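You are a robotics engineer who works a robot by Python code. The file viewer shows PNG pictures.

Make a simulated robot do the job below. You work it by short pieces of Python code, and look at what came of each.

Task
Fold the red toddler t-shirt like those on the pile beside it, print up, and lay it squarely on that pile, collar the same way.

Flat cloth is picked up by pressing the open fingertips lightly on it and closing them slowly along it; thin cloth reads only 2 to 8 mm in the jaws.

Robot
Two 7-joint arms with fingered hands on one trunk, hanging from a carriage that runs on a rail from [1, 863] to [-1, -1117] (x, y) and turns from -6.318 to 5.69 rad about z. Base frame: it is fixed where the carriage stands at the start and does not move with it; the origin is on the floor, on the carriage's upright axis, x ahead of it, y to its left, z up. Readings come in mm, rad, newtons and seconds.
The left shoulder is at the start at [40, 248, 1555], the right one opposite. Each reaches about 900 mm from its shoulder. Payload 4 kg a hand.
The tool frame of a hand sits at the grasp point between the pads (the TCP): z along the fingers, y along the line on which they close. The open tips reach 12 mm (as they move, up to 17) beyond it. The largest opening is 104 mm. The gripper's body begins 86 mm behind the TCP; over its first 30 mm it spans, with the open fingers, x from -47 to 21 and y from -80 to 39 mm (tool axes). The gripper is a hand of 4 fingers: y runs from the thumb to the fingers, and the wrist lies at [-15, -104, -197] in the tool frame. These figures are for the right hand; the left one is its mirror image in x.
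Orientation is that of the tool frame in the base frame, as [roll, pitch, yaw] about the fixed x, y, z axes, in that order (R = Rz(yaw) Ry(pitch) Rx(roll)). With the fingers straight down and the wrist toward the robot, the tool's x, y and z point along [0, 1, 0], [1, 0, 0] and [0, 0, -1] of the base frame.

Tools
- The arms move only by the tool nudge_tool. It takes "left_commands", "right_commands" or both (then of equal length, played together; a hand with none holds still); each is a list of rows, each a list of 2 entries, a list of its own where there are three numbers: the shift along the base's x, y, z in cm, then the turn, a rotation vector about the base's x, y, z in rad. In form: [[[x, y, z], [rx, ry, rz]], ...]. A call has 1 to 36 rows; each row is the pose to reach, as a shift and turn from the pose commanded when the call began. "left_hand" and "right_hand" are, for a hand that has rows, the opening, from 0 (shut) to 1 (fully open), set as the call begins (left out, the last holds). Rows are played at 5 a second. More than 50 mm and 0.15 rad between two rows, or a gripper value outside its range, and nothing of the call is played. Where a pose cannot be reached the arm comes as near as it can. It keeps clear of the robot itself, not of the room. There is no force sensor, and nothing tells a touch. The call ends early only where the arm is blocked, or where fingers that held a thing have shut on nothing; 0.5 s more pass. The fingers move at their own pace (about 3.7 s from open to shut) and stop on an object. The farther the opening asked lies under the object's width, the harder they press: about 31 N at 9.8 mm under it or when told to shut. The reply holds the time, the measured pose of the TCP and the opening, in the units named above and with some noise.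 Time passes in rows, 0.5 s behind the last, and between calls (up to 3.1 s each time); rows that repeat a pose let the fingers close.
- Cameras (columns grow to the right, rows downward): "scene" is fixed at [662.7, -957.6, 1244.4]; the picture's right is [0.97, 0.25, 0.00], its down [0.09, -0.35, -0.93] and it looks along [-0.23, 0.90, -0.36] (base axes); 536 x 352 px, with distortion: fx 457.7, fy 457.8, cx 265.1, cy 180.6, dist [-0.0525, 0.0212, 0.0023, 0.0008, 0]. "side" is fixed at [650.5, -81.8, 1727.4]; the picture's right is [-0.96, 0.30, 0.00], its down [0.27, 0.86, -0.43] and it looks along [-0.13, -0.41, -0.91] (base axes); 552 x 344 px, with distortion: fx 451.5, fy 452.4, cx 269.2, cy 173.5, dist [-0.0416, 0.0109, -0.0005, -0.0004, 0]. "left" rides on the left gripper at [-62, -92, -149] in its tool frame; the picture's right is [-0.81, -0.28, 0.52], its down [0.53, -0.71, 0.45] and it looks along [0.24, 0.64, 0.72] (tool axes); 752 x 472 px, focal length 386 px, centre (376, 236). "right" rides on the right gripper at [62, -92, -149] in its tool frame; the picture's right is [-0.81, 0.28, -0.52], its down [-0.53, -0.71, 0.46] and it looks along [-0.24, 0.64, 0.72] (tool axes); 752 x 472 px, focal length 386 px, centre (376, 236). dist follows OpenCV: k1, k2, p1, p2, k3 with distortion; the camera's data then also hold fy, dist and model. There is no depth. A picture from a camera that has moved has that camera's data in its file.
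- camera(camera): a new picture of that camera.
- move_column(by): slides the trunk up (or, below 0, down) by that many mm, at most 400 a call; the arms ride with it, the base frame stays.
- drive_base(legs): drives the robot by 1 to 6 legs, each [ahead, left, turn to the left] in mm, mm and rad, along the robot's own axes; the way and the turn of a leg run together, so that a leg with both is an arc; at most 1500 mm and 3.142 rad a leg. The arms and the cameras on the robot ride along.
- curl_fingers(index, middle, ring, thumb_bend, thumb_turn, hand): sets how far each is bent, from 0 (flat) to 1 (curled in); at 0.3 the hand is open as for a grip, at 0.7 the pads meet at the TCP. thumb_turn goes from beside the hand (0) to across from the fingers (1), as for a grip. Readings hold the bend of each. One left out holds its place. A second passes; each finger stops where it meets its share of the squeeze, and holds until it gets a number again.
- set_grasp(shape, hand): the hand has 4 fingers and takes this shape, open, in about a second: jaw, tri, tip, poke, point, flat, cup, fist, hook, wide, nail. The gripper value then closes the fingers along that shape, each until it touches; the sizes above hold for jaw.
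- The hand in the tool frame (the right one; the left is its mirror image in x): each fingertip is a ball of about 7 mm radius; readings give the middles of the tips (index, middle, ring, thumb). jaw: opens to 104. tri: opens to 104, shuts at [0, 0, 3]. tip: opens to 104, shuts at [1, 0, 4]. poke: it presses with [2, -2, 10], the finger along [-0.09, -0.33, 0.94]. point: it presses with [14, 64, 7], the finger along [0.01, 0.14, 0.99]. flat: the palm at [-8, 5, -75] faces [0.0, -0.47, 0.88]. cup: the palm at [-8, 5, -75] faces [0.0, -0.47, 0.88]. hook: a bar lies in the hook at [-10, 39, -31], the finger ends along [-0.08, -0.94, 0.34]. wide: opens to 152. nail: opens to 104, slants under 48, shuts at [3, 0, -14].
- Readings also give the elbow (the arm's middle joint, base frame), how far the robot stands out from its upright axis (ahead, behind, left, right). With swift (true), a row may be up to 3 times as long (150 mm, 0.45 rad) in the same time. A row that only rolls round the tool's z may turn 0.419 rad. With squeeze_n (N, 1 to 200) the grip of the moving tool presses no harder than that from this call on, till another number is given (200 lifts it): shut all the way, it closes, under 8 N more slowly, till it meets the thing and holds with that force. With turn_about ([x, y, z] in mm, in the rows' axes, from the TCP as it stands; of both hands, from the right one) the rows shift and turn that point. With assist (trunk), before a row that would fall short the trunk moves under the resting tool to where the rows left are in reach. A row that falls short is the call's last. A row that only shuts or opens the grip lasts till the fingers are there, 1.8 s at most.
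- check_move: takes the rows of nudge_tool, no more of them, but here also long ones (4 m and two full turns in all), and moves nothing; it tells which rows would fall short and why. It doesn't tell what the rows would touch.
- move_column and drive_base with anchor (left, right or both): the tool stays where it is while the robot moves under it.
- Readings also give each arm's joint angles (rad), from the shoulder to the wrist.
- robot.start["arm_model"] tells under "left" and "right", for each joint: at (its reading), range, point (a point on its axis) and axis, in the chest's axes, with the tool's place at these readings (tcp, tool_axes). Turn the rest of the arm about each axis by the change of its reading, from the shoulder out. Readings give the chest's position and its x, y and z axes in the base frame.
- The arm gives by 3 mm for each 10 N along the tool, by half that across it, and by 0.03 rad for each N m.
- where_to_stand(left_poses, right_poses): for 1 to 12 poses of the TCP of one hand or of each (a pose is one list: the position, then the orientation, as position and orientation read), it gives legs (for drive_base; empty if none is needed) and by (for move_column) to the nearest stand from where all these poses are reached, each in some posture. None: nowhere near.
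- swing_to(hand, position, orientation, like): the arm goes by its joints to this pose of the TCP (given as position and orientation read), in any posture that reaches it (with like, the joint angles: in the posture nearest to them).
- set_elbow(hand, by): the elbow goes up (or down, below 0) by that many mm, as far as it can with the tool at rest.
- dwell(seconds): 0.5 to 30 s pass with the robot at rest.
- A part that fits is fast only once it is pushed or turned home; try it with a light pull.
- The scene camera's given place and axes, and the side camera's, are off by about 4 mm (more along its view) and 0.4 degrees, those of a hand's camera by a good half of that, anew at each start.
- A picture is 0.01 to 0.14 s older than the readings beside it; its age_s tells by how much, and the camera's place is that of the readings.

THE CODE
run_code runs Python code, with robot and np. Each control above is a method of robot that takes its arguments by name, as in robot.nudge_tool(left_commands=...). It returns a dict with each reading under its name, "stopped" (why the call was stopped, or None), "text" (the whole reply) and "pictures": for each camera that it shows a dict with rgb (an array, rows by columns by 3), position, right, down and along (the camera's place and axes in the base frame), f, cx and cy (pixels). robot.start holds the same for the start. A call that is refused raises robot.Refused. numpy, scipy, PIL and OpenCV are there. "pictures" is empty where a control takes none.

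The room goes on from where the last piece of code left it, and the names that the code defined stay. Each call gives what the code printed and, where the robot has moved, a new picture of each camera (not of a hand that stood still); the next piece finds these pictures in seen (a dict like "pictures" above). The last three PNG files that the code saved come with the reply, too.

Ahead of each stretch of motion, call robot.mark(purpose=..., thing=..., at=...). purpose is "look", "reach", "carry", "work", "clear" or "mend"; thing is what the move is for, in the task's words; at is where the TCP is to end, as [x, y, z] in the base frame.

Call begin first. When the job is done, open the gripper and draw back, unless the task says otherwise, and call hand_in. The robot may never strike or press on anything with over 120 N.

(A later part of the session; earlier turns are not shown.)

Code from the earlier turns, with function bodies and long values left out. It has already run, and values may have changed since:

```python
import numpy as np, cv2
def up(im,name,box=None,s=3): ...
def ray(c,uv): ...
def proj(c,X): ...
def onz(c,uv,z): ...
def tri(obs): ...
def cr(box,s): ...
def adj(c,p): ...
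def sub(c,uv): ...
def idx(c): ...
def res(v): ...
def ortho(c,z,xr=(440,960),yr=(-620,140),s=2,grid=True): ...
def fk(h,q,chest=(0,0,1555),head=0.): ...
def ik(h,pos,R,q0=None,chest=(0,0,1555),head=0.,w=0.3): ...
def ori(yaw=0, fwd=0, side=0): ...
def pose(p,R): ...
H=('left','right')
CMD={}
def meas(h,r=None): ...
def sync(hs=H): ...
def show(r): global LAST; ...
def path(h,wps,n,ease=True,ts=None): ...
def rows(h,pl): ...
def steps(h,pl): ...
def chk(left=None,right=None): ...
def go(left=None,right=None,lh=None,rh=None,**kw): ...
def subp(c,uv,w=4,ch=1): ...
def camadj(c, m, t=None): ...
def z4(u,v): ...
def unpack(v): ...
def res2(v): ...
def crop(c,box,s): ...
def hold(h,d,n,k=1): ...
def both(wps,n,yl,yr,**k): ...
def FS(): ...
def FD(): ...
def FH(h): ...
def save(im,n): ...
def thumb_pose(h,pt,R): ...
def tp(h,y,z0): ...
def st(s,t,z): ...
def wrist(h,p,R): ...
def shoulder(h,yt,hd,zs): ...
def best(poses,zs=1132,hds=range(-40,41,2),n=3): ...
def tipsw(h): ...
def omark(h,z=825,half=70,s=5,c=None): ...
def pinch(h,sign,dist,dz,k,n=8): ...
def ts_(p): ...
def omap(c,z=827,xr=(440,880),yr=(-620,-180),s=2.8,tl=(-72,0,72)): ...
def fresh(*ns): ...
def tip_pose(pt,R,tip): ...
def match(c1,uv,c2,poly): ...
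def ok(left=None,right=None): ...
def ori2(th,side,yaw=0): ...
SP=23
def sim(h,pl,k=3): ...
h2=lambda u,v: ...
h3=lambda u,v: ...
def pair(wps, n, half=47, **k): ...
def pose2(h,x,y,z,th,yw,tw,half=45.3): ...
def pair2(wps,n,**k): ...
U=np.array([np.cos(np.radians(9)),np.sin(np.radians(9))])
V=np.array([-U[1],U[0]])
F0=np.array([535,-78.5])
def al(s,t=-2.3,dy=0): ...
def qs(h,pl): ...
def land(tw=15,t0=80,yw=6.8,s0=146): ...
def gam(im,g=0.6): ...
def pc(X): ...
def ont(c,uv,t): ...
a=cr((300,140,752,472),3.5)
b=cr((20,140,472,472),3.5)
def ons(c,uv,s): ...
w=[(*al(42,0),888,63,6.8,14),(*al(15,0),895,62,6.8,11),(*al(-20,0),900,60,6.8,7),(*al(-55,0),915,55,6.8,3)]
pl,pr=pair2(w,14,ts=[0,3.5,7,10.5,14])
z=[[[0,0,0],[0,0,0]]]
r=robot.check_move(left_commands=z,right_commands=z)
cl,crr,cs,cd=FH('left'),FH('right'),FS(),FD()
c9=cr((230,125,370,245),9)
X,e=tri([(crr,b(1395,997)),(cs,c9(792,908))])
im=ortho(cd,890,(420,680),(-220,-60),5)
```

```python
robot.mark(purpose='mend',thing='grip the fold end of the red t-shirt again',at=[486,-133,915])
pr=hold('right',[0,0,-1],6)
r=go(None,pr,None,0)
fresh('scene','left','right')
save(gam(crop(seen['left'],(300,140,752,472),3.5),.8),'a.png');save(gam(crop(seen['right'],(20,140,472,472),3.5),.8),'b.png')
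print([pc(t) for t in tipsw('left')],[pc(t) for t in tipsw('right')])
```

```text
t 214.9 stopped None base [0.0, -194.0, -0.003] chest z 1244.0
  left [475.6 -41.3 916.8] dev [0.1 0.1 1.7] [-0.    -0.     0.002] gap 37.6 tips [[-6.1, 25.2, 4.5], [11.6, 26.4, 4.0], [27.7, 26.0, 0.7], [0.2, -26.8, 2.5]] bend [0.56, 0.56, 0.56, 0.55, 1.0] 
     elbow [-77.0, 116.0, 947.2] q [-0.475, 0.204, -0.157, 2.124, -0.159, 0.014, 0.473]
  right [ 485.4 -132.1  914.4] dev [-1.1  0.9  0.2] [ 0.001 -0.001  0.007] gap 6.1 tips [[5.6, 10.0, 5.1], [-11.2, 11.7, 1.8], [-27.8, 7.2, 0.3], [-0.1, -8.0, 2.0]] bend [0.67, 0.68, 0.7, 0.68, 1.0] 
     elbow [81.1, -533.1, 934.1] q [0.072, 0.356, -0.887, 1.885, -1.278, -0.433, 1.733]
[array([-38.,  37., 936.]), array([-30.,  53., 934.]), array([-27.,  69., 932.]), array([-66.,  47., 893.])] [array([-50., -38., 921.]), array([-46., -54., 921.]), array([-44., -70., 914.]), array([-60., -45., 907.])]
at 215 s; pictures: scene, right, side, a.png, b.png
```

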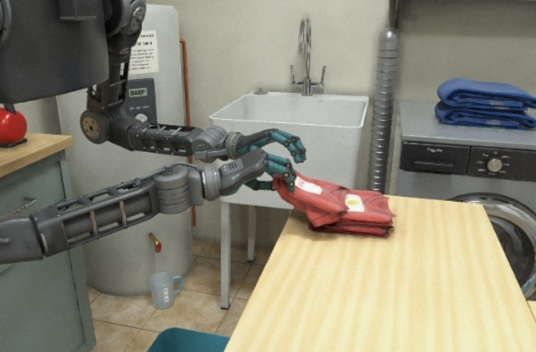

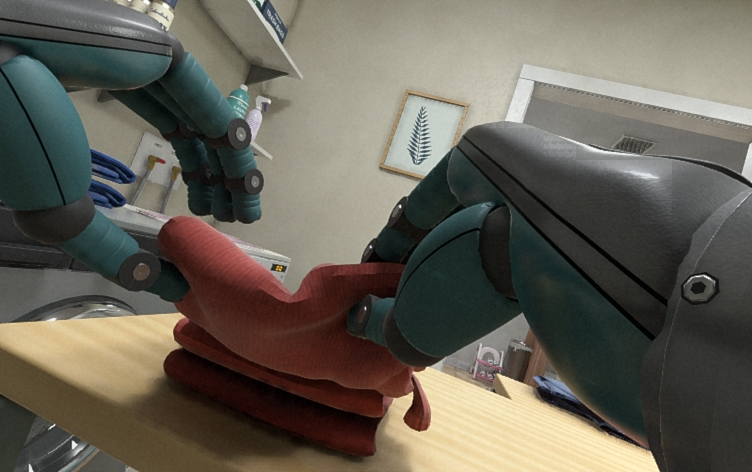

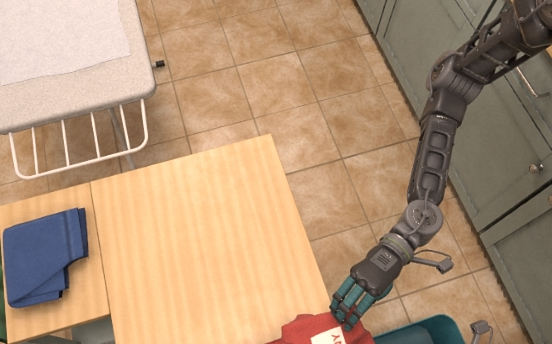

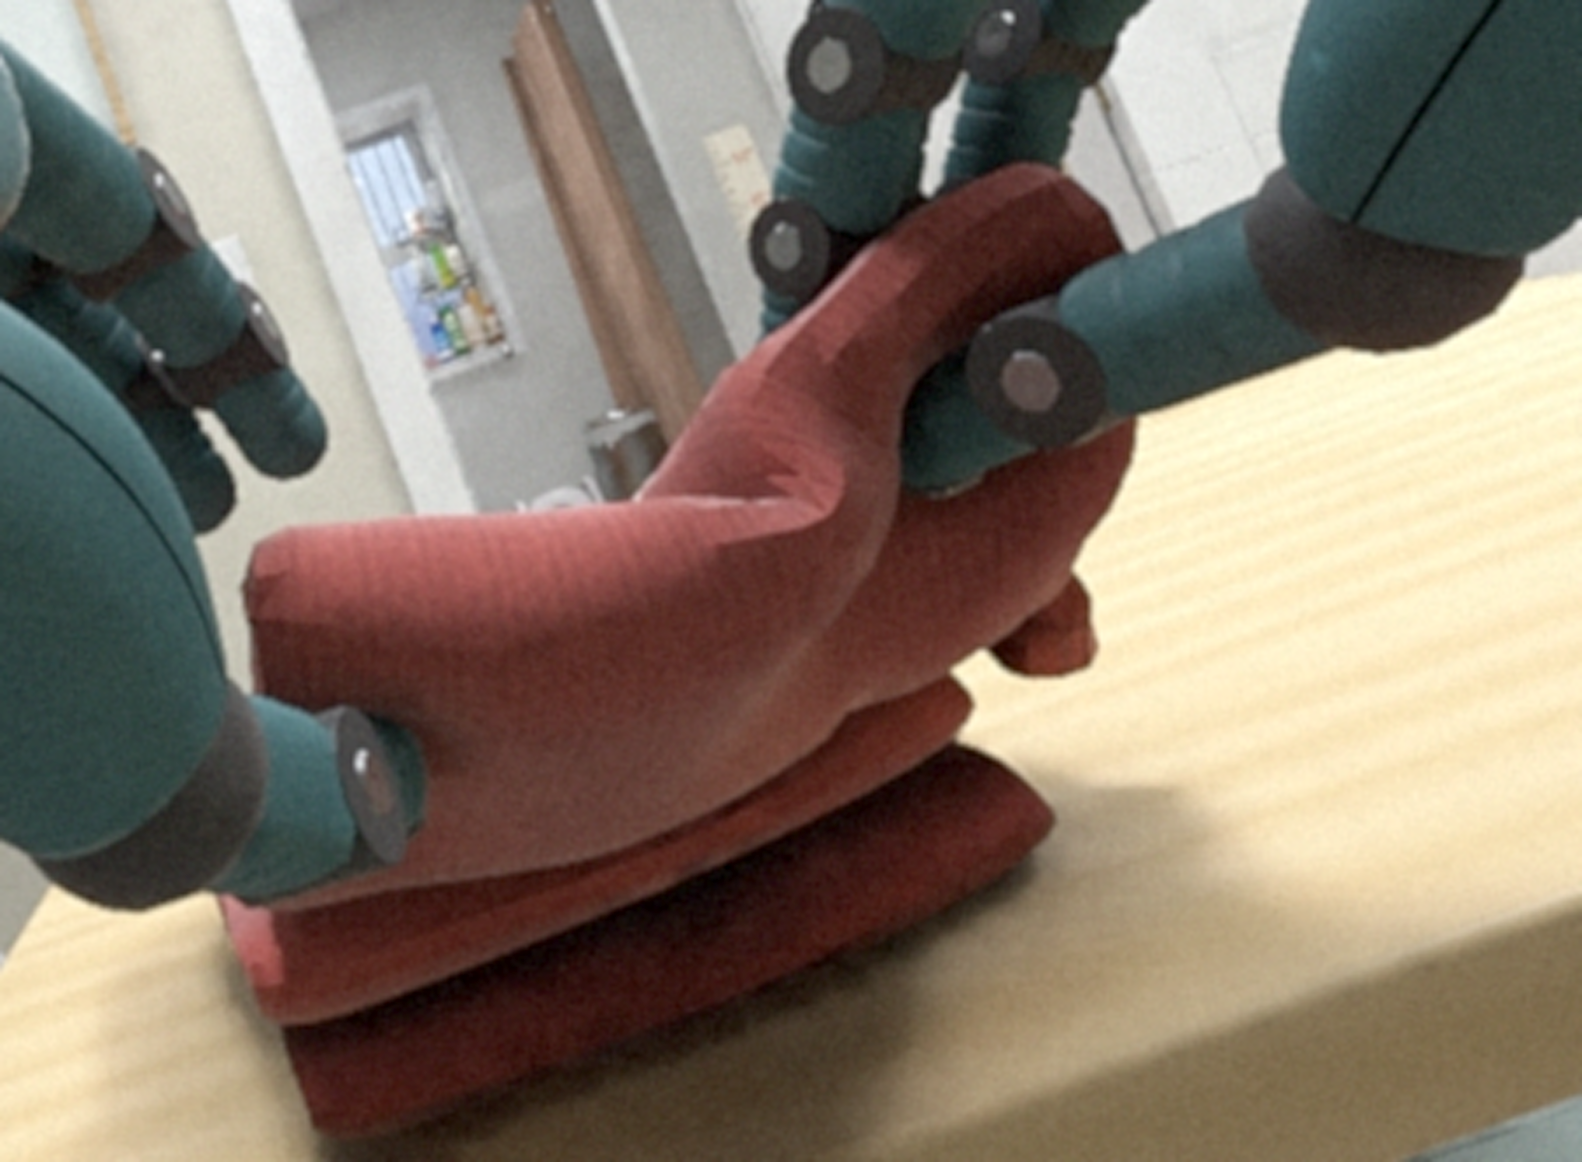

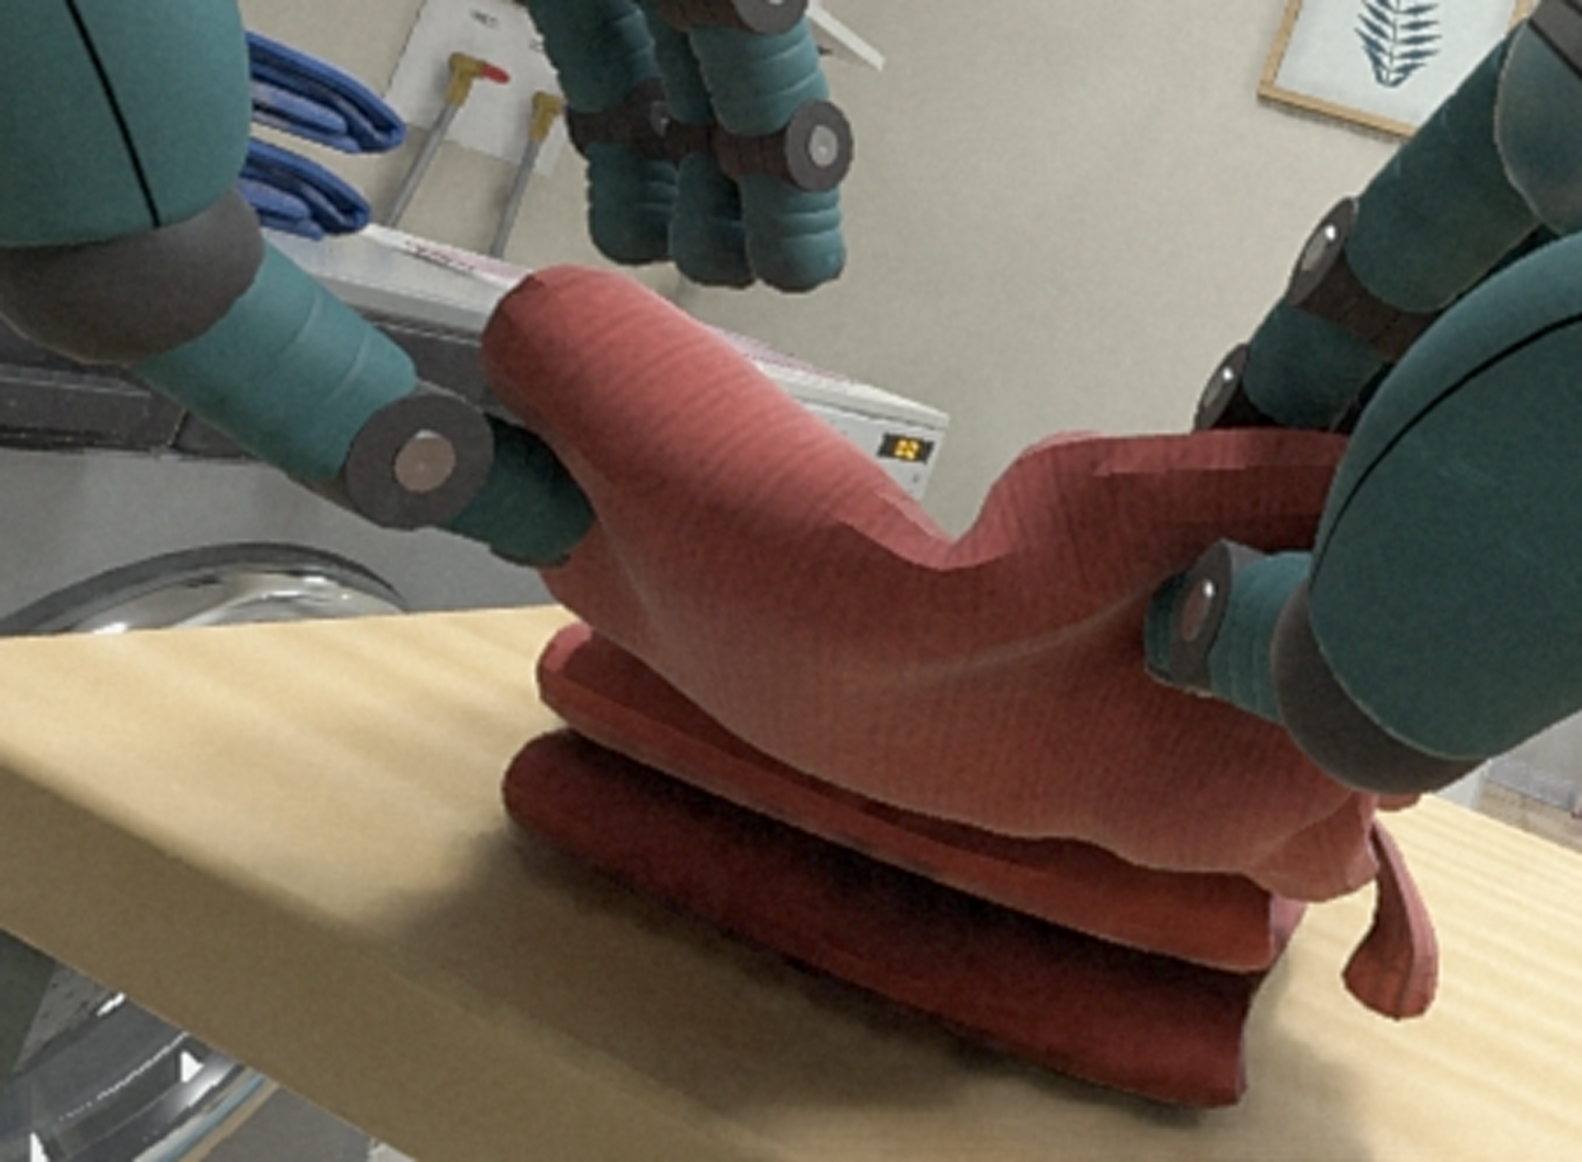

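```python
p,R=CMD['left']
pl=path('left',[(p+np.r_[0*U+4*V,-14],R),(p+np.r_[4*U+0*V,-28],ori2(60,-SP-2,6.8))],6)
if ok(pl,None):
    r=go(pl,None,0.55)
    fresh('scene','left','right')
    save(gam(crop(seen['left'],(300,140,752,472),3.5),.8),'a.png');save(gam(crop(seen['right'],(20,140,472,472),3.5),.8),'b.png')
    print([pc(t) for t in tipsw('left')],[pc(t) for t in tipsw('right')])
```

```text
[(np.float64(7.5), 0.03)] every row is in reach
t 216.5 stopped None base [0.0, -194.0, -0.003] chest z 1244.0
  left [479.6 -41.6 888.4] dev [ 0.1 -0.9  1.3] [ 0.001 -0.001  0.004] gap 56.2 tips [[-5.5, 35.6, 3.4], [11.0, 34.6, 4.0], [27.9, 36.1, 1.2], [-0.7, -37.1, 3.3]] bend [0.48, 0.48, 0.48, 0.49, 1.0] 
     elbow [-75.1, 89.0, 941.8] q [-0.461, 0.119, -0.136, 1.967, -0.171, 0.243, 0.433]
  right [ 485.3 -132.4  914.3] dev [-1.2  0.6  0.1] [ 0.001 -0.001  0.005] gap 5.3 tips [[7.1, 9.9, 5.2], [-11.2, 11.7, 1.8], [-28.3, 5.9, 0.9], [1.2, -7.5, 1.7]] bend [0.67, 0.68, 0.7, 0.68, 1.0] 
     elbow [81.1, -533.1, 934.1] q [0.072, 0.356, -0.887, 1.885, -1.278, -0.433, 1.733]
[array([-31.,  38., 919.]), array([-24.,  53., 914.]), array([-19.,  69., 913.]), array([-65.,  44., 855.])] [array([-50., -37., 921.]), array([-46., -55., 921.]), array([-44., -71., 913.]), array([-61., -44., 907.])]
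at 217 s; pictures: scene, left, side, a.png, b.png
```

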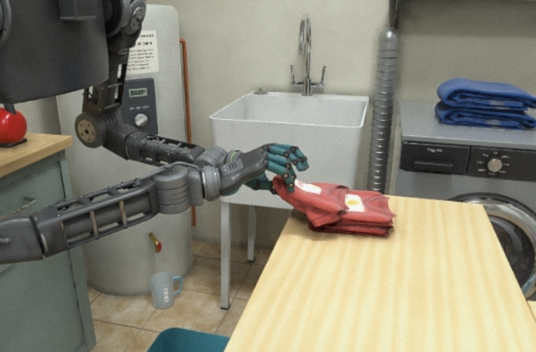

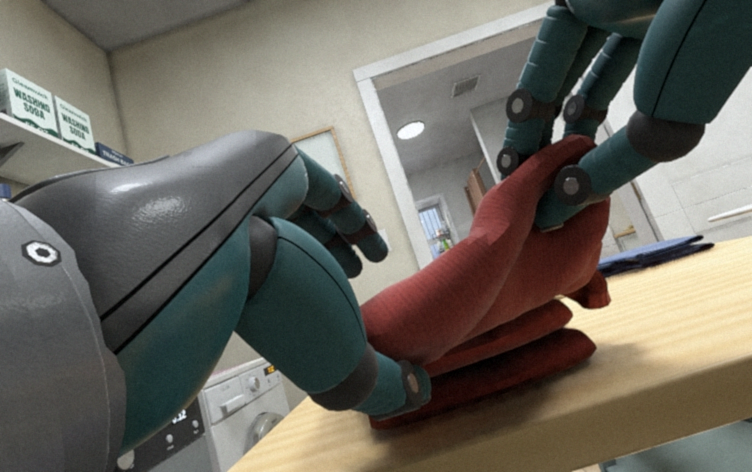

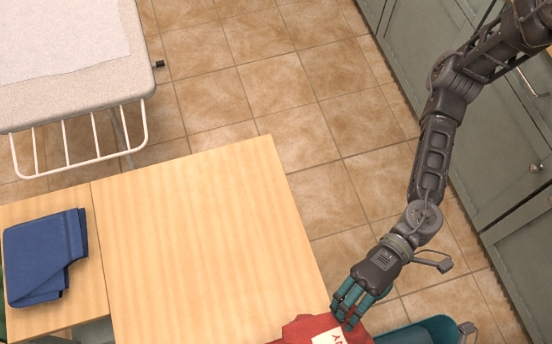

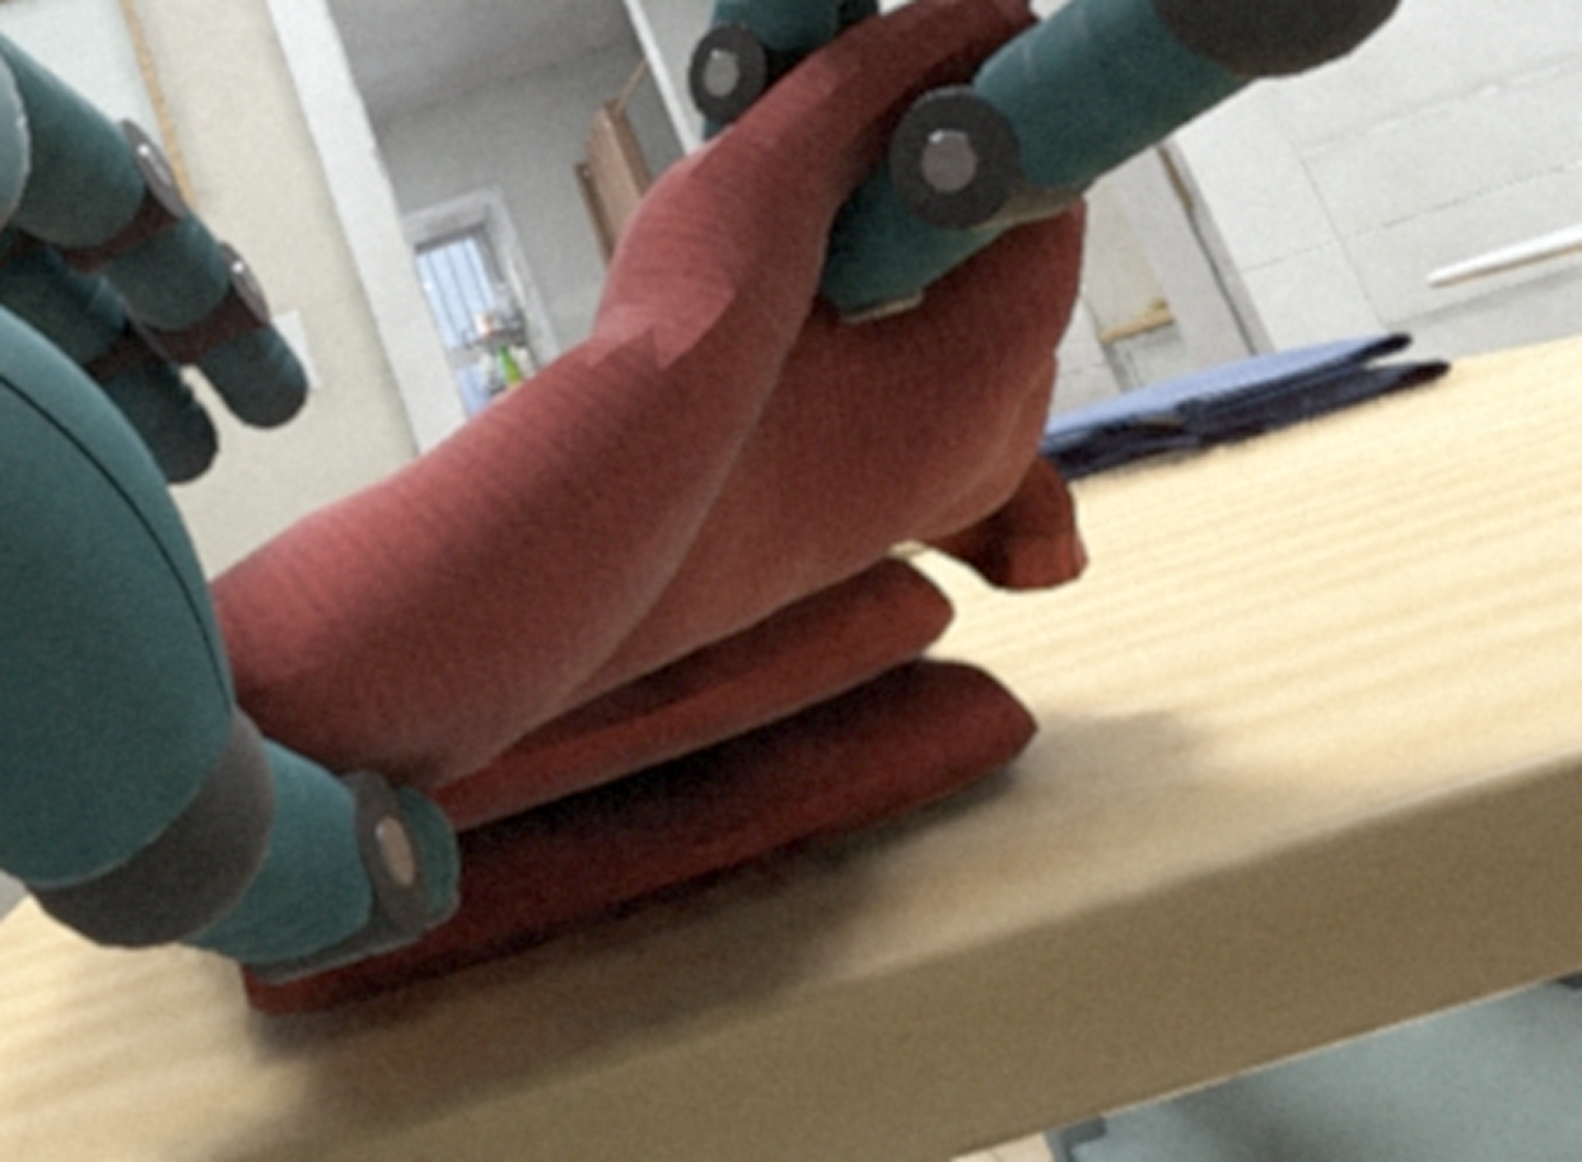

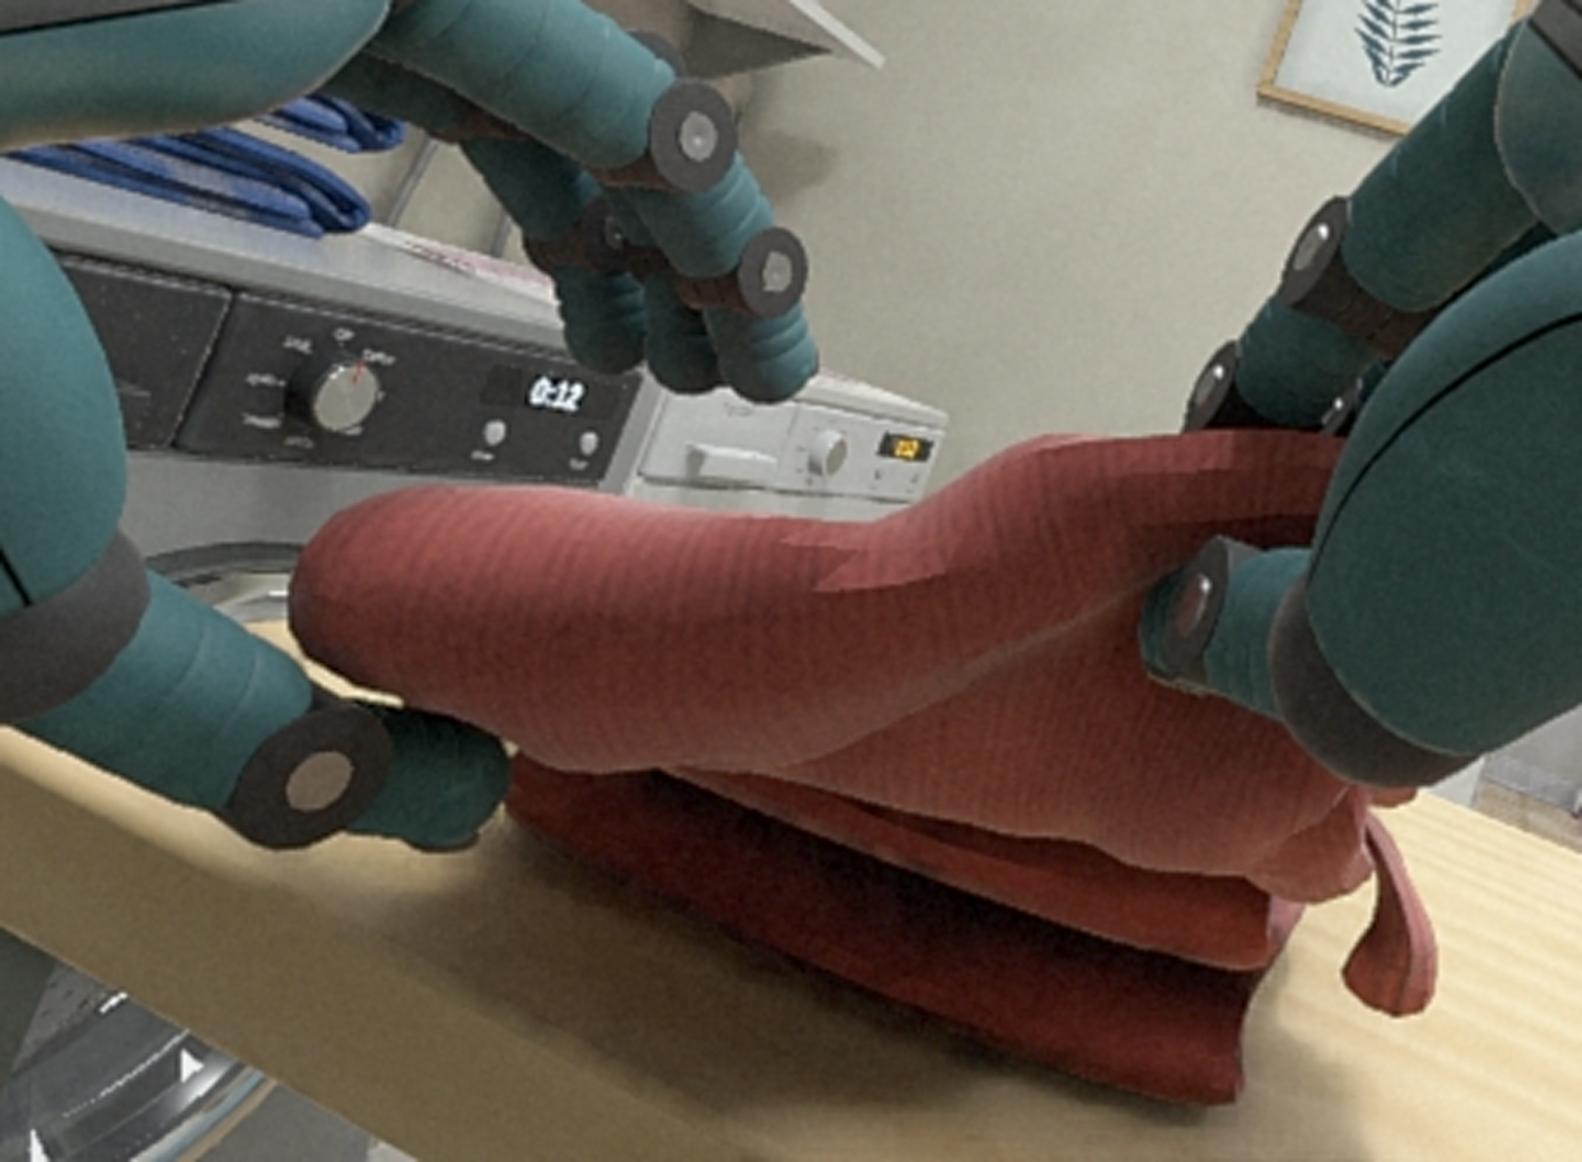

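```python
cl,crr=FH('left'),FH('right')
for t in (45,50,55,60): print(t,'end',ont(crr,b(290,600),t),'top',ont(crr,b(420,487),t),'bot',ont(crr,b(400,700),t))
for n,u,v in [('mark1',(665,368),(818,590)),('mark2',(735,290),(950,570)),('mark3',(585,345),(782,540))]:
    X,e=tri([(cl,a(*u)),(crr,b(*v))]);print(n,pc(X),e)
for s in (-90,-80,-70): print(s,ons(cl,a(305,518),s),ons(cl,a(215,585),s),ons(cl,a(440,785),s),ons(crr,b(620,772),s))
```

```text
45 end [-103.   45.  881.] top [-90.  45. 893.] bot [-77.  45. 866.]
50 end [-96.  50. 878.] top [-82.  50. 892.] bot [-68.  50. 862.]
55 end [-89.  55. 876.] top [-74.  55. 890.] bot [-59.  55. 859.]
60 end [-81.  60. 873.] top [-66.  60. 888.] bot [-51.  60. 856.]
mark1 [-86.  -1. 899.] [1.3, 1.3]
mark2 [-82. -14. 906.] [1.2, 1.2]
mark3 [-84.   6. 903.] [2.3, 2.3]
-90 [-90.  44. 896.] [-90.  56. 892.] [-90.  39. 866.] [-90.  10. 872.]
-80 [-80.  43. 896.] [-80.  55. 892.] [-80.  38. 864.] [-80.  14. 869.]
-70 [-70.  42. 897.] [-70.  55. 892.] [-70.  37. 862.] [-70.  18. 865.]
at 217 s; pictures: none, as the robot has not moved
```

```python
def P(s,t,z): return np.r_[F0+s*U+t*V,z]
RLc=ori2(60,-SP-2,8)
print(pc(CMD['left'][0]),pc(CMD['right'][0]))
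pl=path('left',[(P(-50,34,883),RLc)],3)
if ok(pl,None):
    r=go(pl,None)
    pl=path('left',[(P(-57,39,908),RLc)],9);pl+=[pl[-1]]*3
    if ok(pl,None):
        r=go(pl,None,0)
    fresh('scene','left','right')
    save(gam(crop(seen['left'],(300,140,752,472),3.5),.8),'a.png');save(gam(crop(seen['right'],(20,140,472,472),3.5),.8),'b.png')
    save(crop(seen['scene'],(230,125,370,245),9),'c.png')
    print([pc(t) for t in tipsw('left')],[pc(t) for t in tipsw('right')])
```

```text
[-49.  46. 887.] [-56. -46. 914.]
[(np.float64(5.3), 0.009)] every row is in reach
t 217.5 stopped None base [0.0, -194.0, -0.003] chest z 1244.0
  left [480.2 -53.6 885.2] dev [-0.1 -0.9  2.2] [ 0.    -0.002 -0.002] gap 56.2 tips [[-5.5, 35.6, 3.4], [11.0, 34.6, 4.0], [27.9, 36.1, 1.2], [-0.7, -37.1, 3.3]] bend [0.48, 0.48, 0.48, 0.49, 1.0] 
     elbow [-76.0, 72.0, 940.0] q [-0.461, 0.066, -0.147, 1.953, -0.188, 0.248, 0.4]
  right [ 485.4 -132.4  914.4] dev [-1.1  0.6  0.2] [ 0.001 -0.001  0.005] gap 5.3 tips [[7.1, 9.9, 5.2], [-11.2, 11.7, 1.8], [-28.3, 5.9, 0.9], [1.2, -7.5, 1.7]] bend [0.67, 0.68, 0.7, 0.68, 1.0] 
     elbow [81.1, -533.1, 934.1] q [0.072, 0.356, -0.887, 1.885, -1.278, -0.433, 1.733]
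[(np.float64(3.7), 0.0)] every row is in reach
t 220.2 stopped None base [0.0, -194.0, -0.003] chest z 1244.0
  left [473.1 -49.8 909.9] dev [ 0.5 -0.9  1.9] [ 0.    -0.002 -0.002] gap 0.0 tips [[-5.6, 5.2, 4.2], [9.7, 5.2, 4.9], [26.9, -1.0, 0.3], [-0.7, -12.7, 3.6]] bend [0.68, 0.7, 0.72, 0.7, 1.0] 
     elbow [-84.8, 78.8, 945.0] q [-0.494, 0.089, -0.147, 2.047, -0.182, 0.188, 0.407]
  right [ 485.4 -132.2  914.4] dev [-1.1  0.8  0.2] [ 0.001 -0.001  0.007] gap 5.3 tips [[7.1, 9.9, 5.2], [-11.2, 11.7, 1.8], [-28.3, 5.9, 0.9], [1.2, -7.5, 1.7]] bend [0.67, 0.68, 0.7, 0.68, 1.0] 
     elbow [81.1, -533.1, 934.1] q [0.072, 0.356, -0.887, 1.887, -1.278, -0.433, 1.733]
[array([-53.,  31., 914.]), array([-47.,  45., 910.]), array([-47.,  62., 903.]), array([-60.,  36., 897.])] [array([-50., -36., 921.]), array([-46., -55., 921.]), array([-44., -71., 913.]), array([-61., -44., 908.])]
at 220 s; pictures: scene, left, side, a.png, b.png, c.png
```

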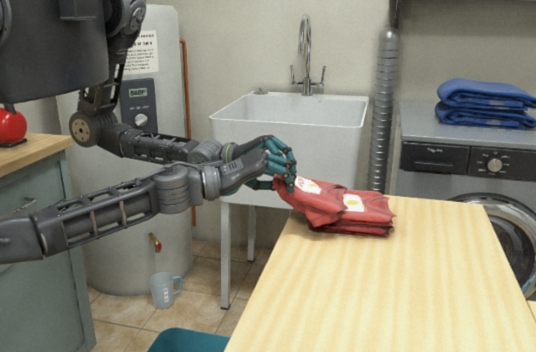

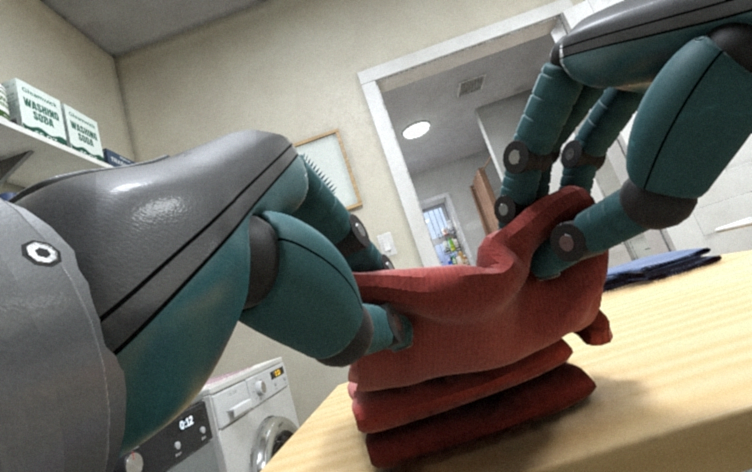

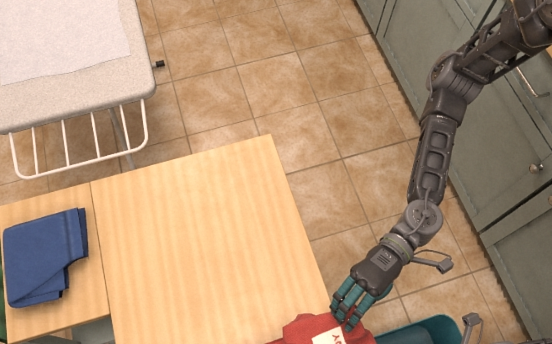

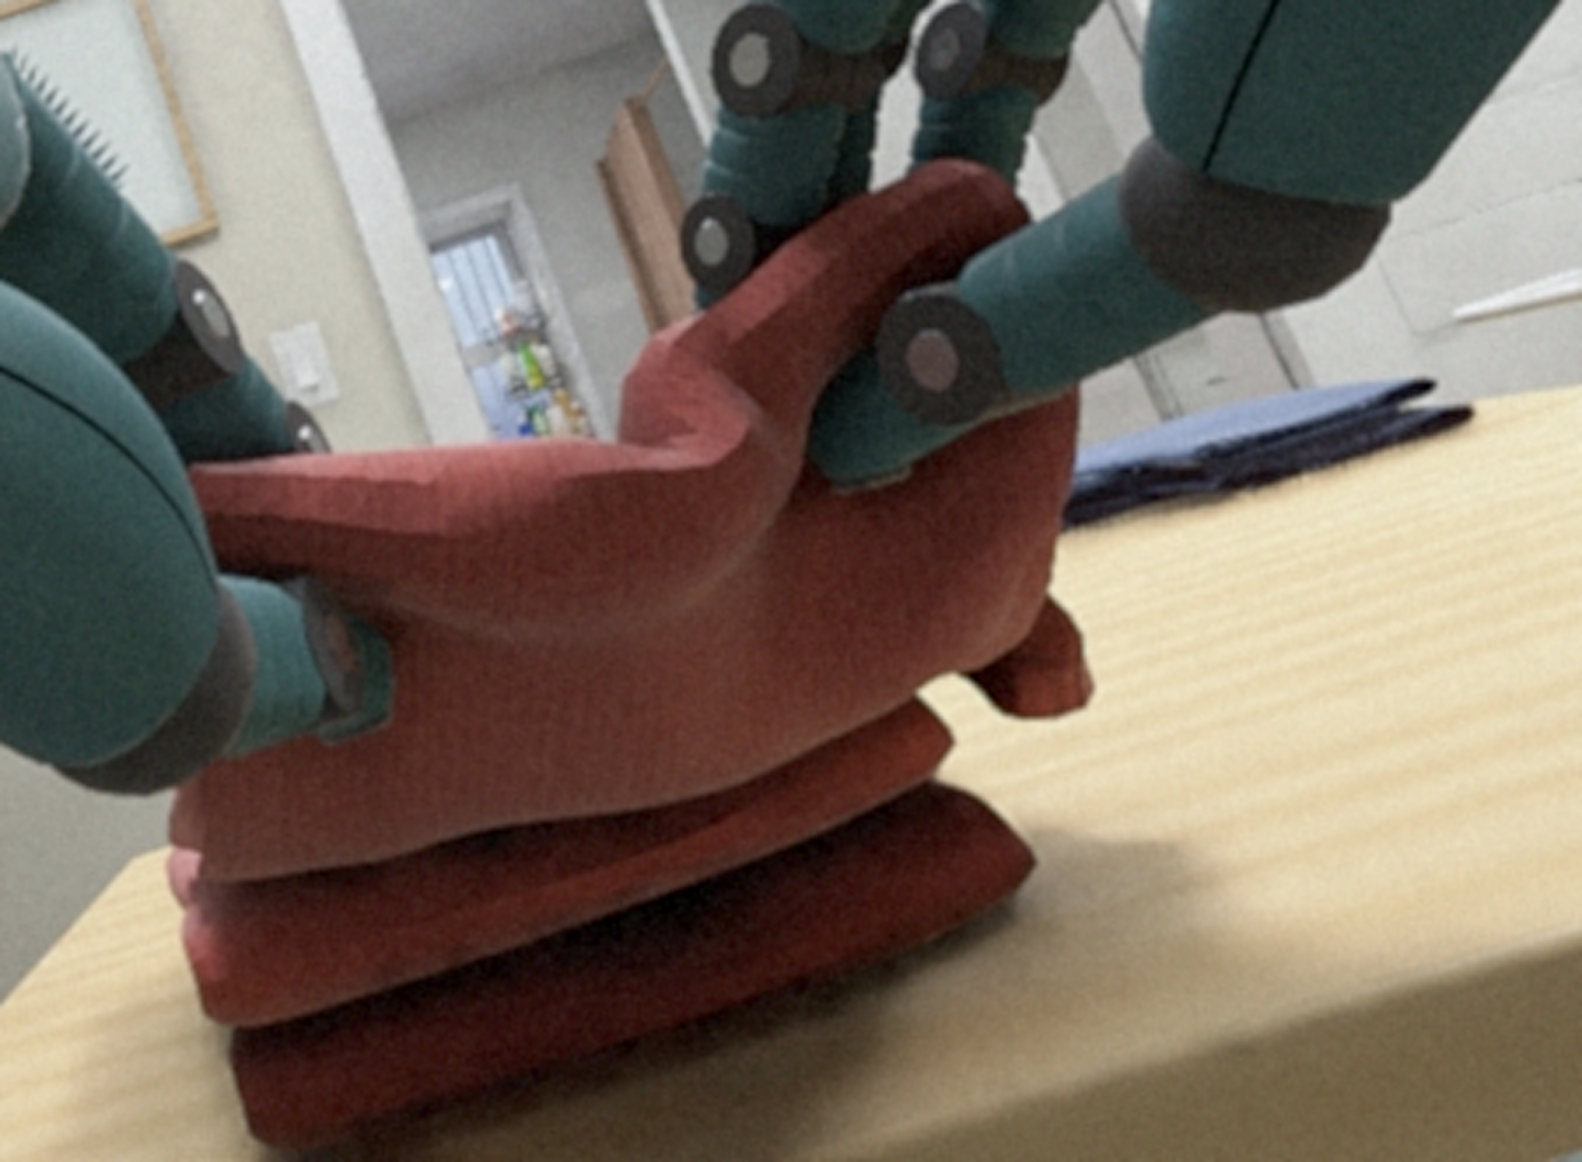

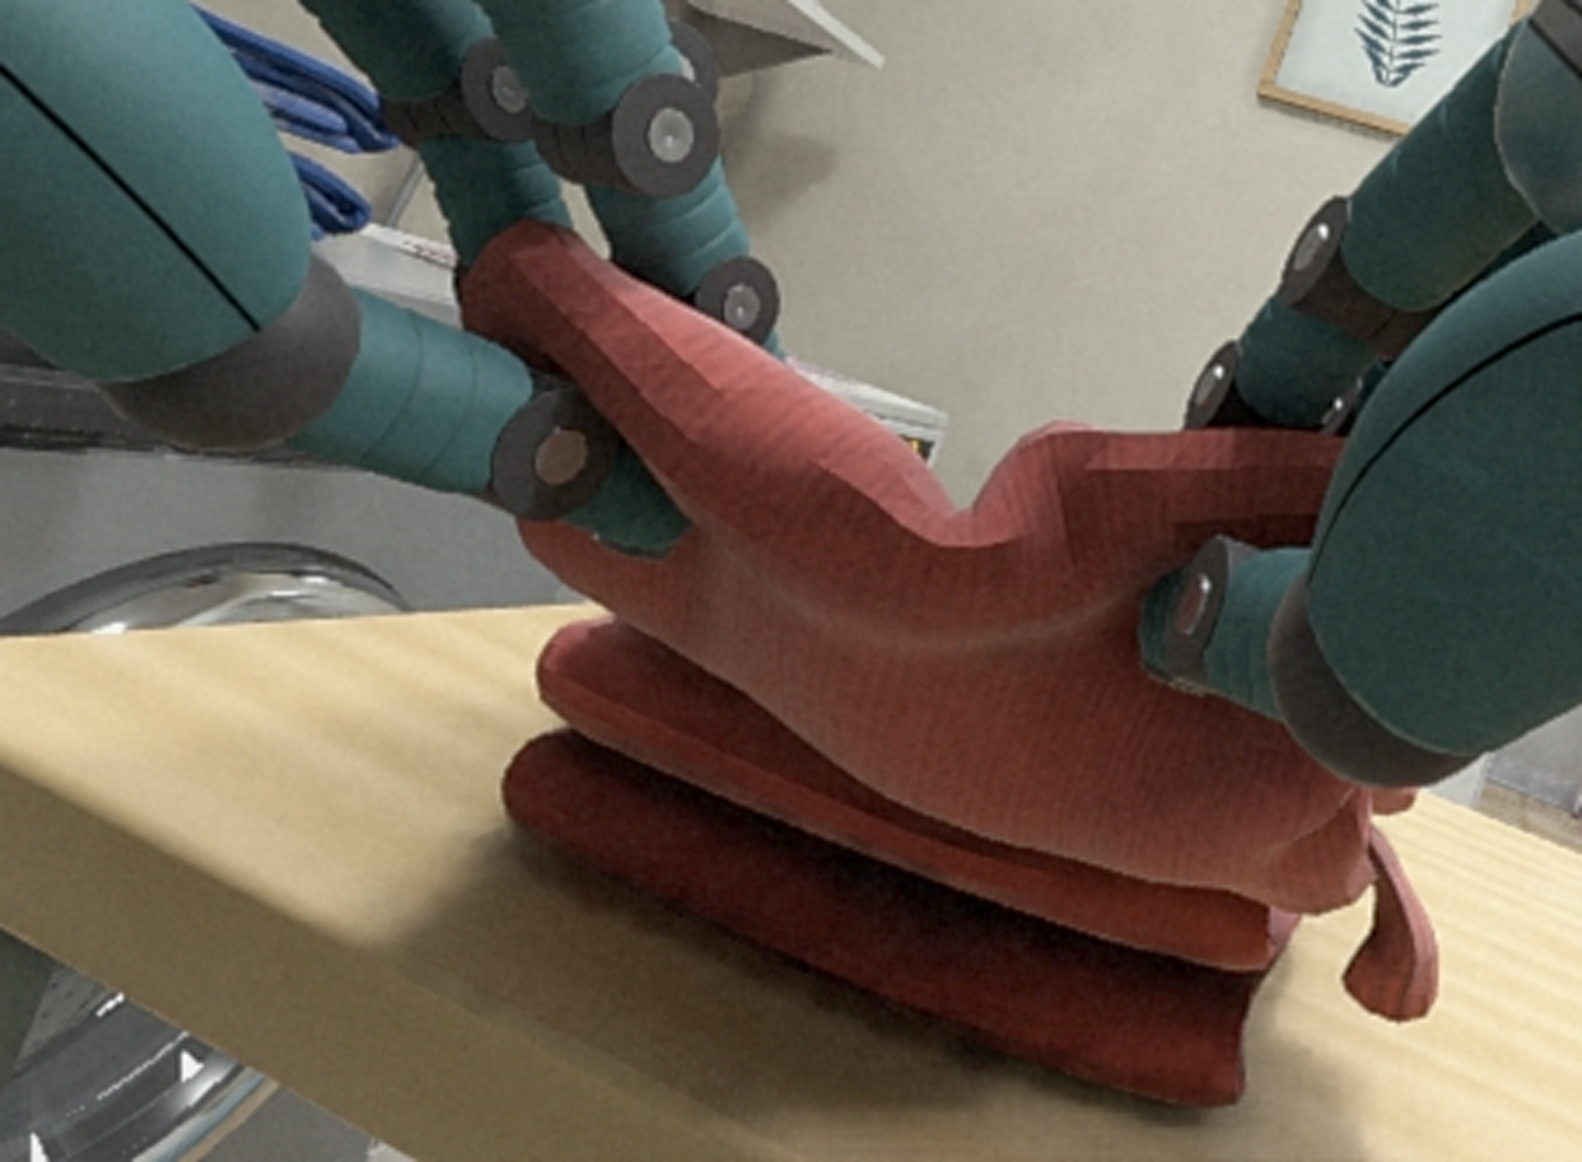

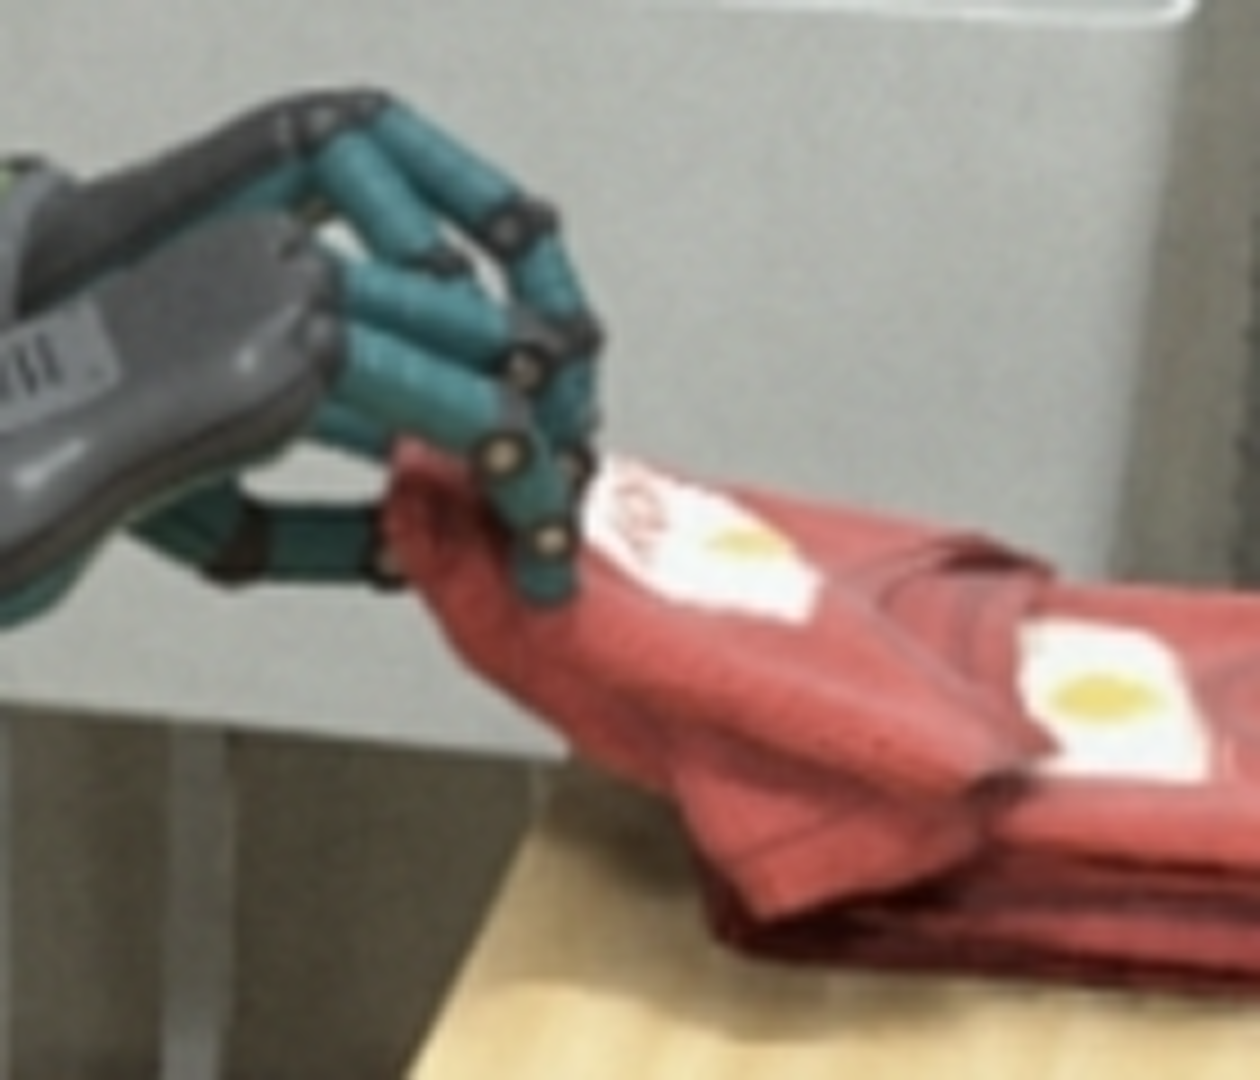

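```python
PIN={h:np.array([0,0,3.]) for h in H}
def pair3(wps,n,**k):
    # (s,t,z,tilt,yaw,twist,half)
    return tuple(path(h,[pose2(h,*al(s,t),z+(2 if h=='left' else 0),th,yw,tw,hf) for s,t,z,th,yw,tw,hf in wps],n,**k) for h in H)
robot.mark(purpose='mend',thing='lay the folded red t-shirt on the pile again',at=[568,-73,884])
w=[(-22,-2,962,68,9,4,44),(30,0,995,76,9,6,44.5),(95,4,1010,83,9,6,45)]
pl,pr=pair3(w,14)
if ok(pl,pr):
    r=go(pl,pr)
    fresh('scene','left','right')
    save(crop(seen['scene'],(280,100,430,250),8),'c.png')
    print([pc(t) for t in tipsw('left')],[pc(t) for t in tipsw('right')])
```

```text
[(np.float64(18.2), 0.041), (np.float64(18.9), 0.055)] every row is in reach
t 223.8 stopped None base [0.0, -194.0, -0.003] chest z 1243.7
  left [ 620.8  -15.2 1014.1] dev [-0.4 -0.2  2. ] [ 0.001 -0.001  0.001] gap 0.0 tips [[-5.7, 6.3, 5.0], [9.3, 5.8, 4.7], [26.9, -1.0, 0.3], [-1.1, -11.5, 4.2]] bend [0.67, 0.7, 0.72, 0.69, 1.0] 
     elbow [77.1, 110.8, 925.0] q [0.017, 0.187, -0.117, 1.7, -0.216, 0.422, 0.457]
  right [ 634.2 -103.2 1010.5] dev [-1.2  1.1  0.4] [-0.001  0.001  0.001] gap 2.3 tips [[6.6, 11.2, 6.4], [-11.3, 11.1, 2.1], [-27.1, 4.1, 1.1], [2.1, -7.1, 1.8]] bend [0.64, 0.68, 0.71, 0.69, 1.0] 
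     elbow [247.0, -502.1, 1000.1] q [0.667, 0.269, -1.145, 1.323, -2.056, -0.679, 2.71]
[array([  97.,   41., 1020.]), array([ 104.,   55., 1019.]), array([ 107.,   73., 1013.]), array([  96.,   47., 1002.])] [array([  98.,  -30., 1021.]), array([ 103.,  -48., 1021.]), array([ 108.,  -63., 1015.]), array([  94.,  -38., 1003.])]
at 224 s; pictures: scene, right, left, side, c.png
```

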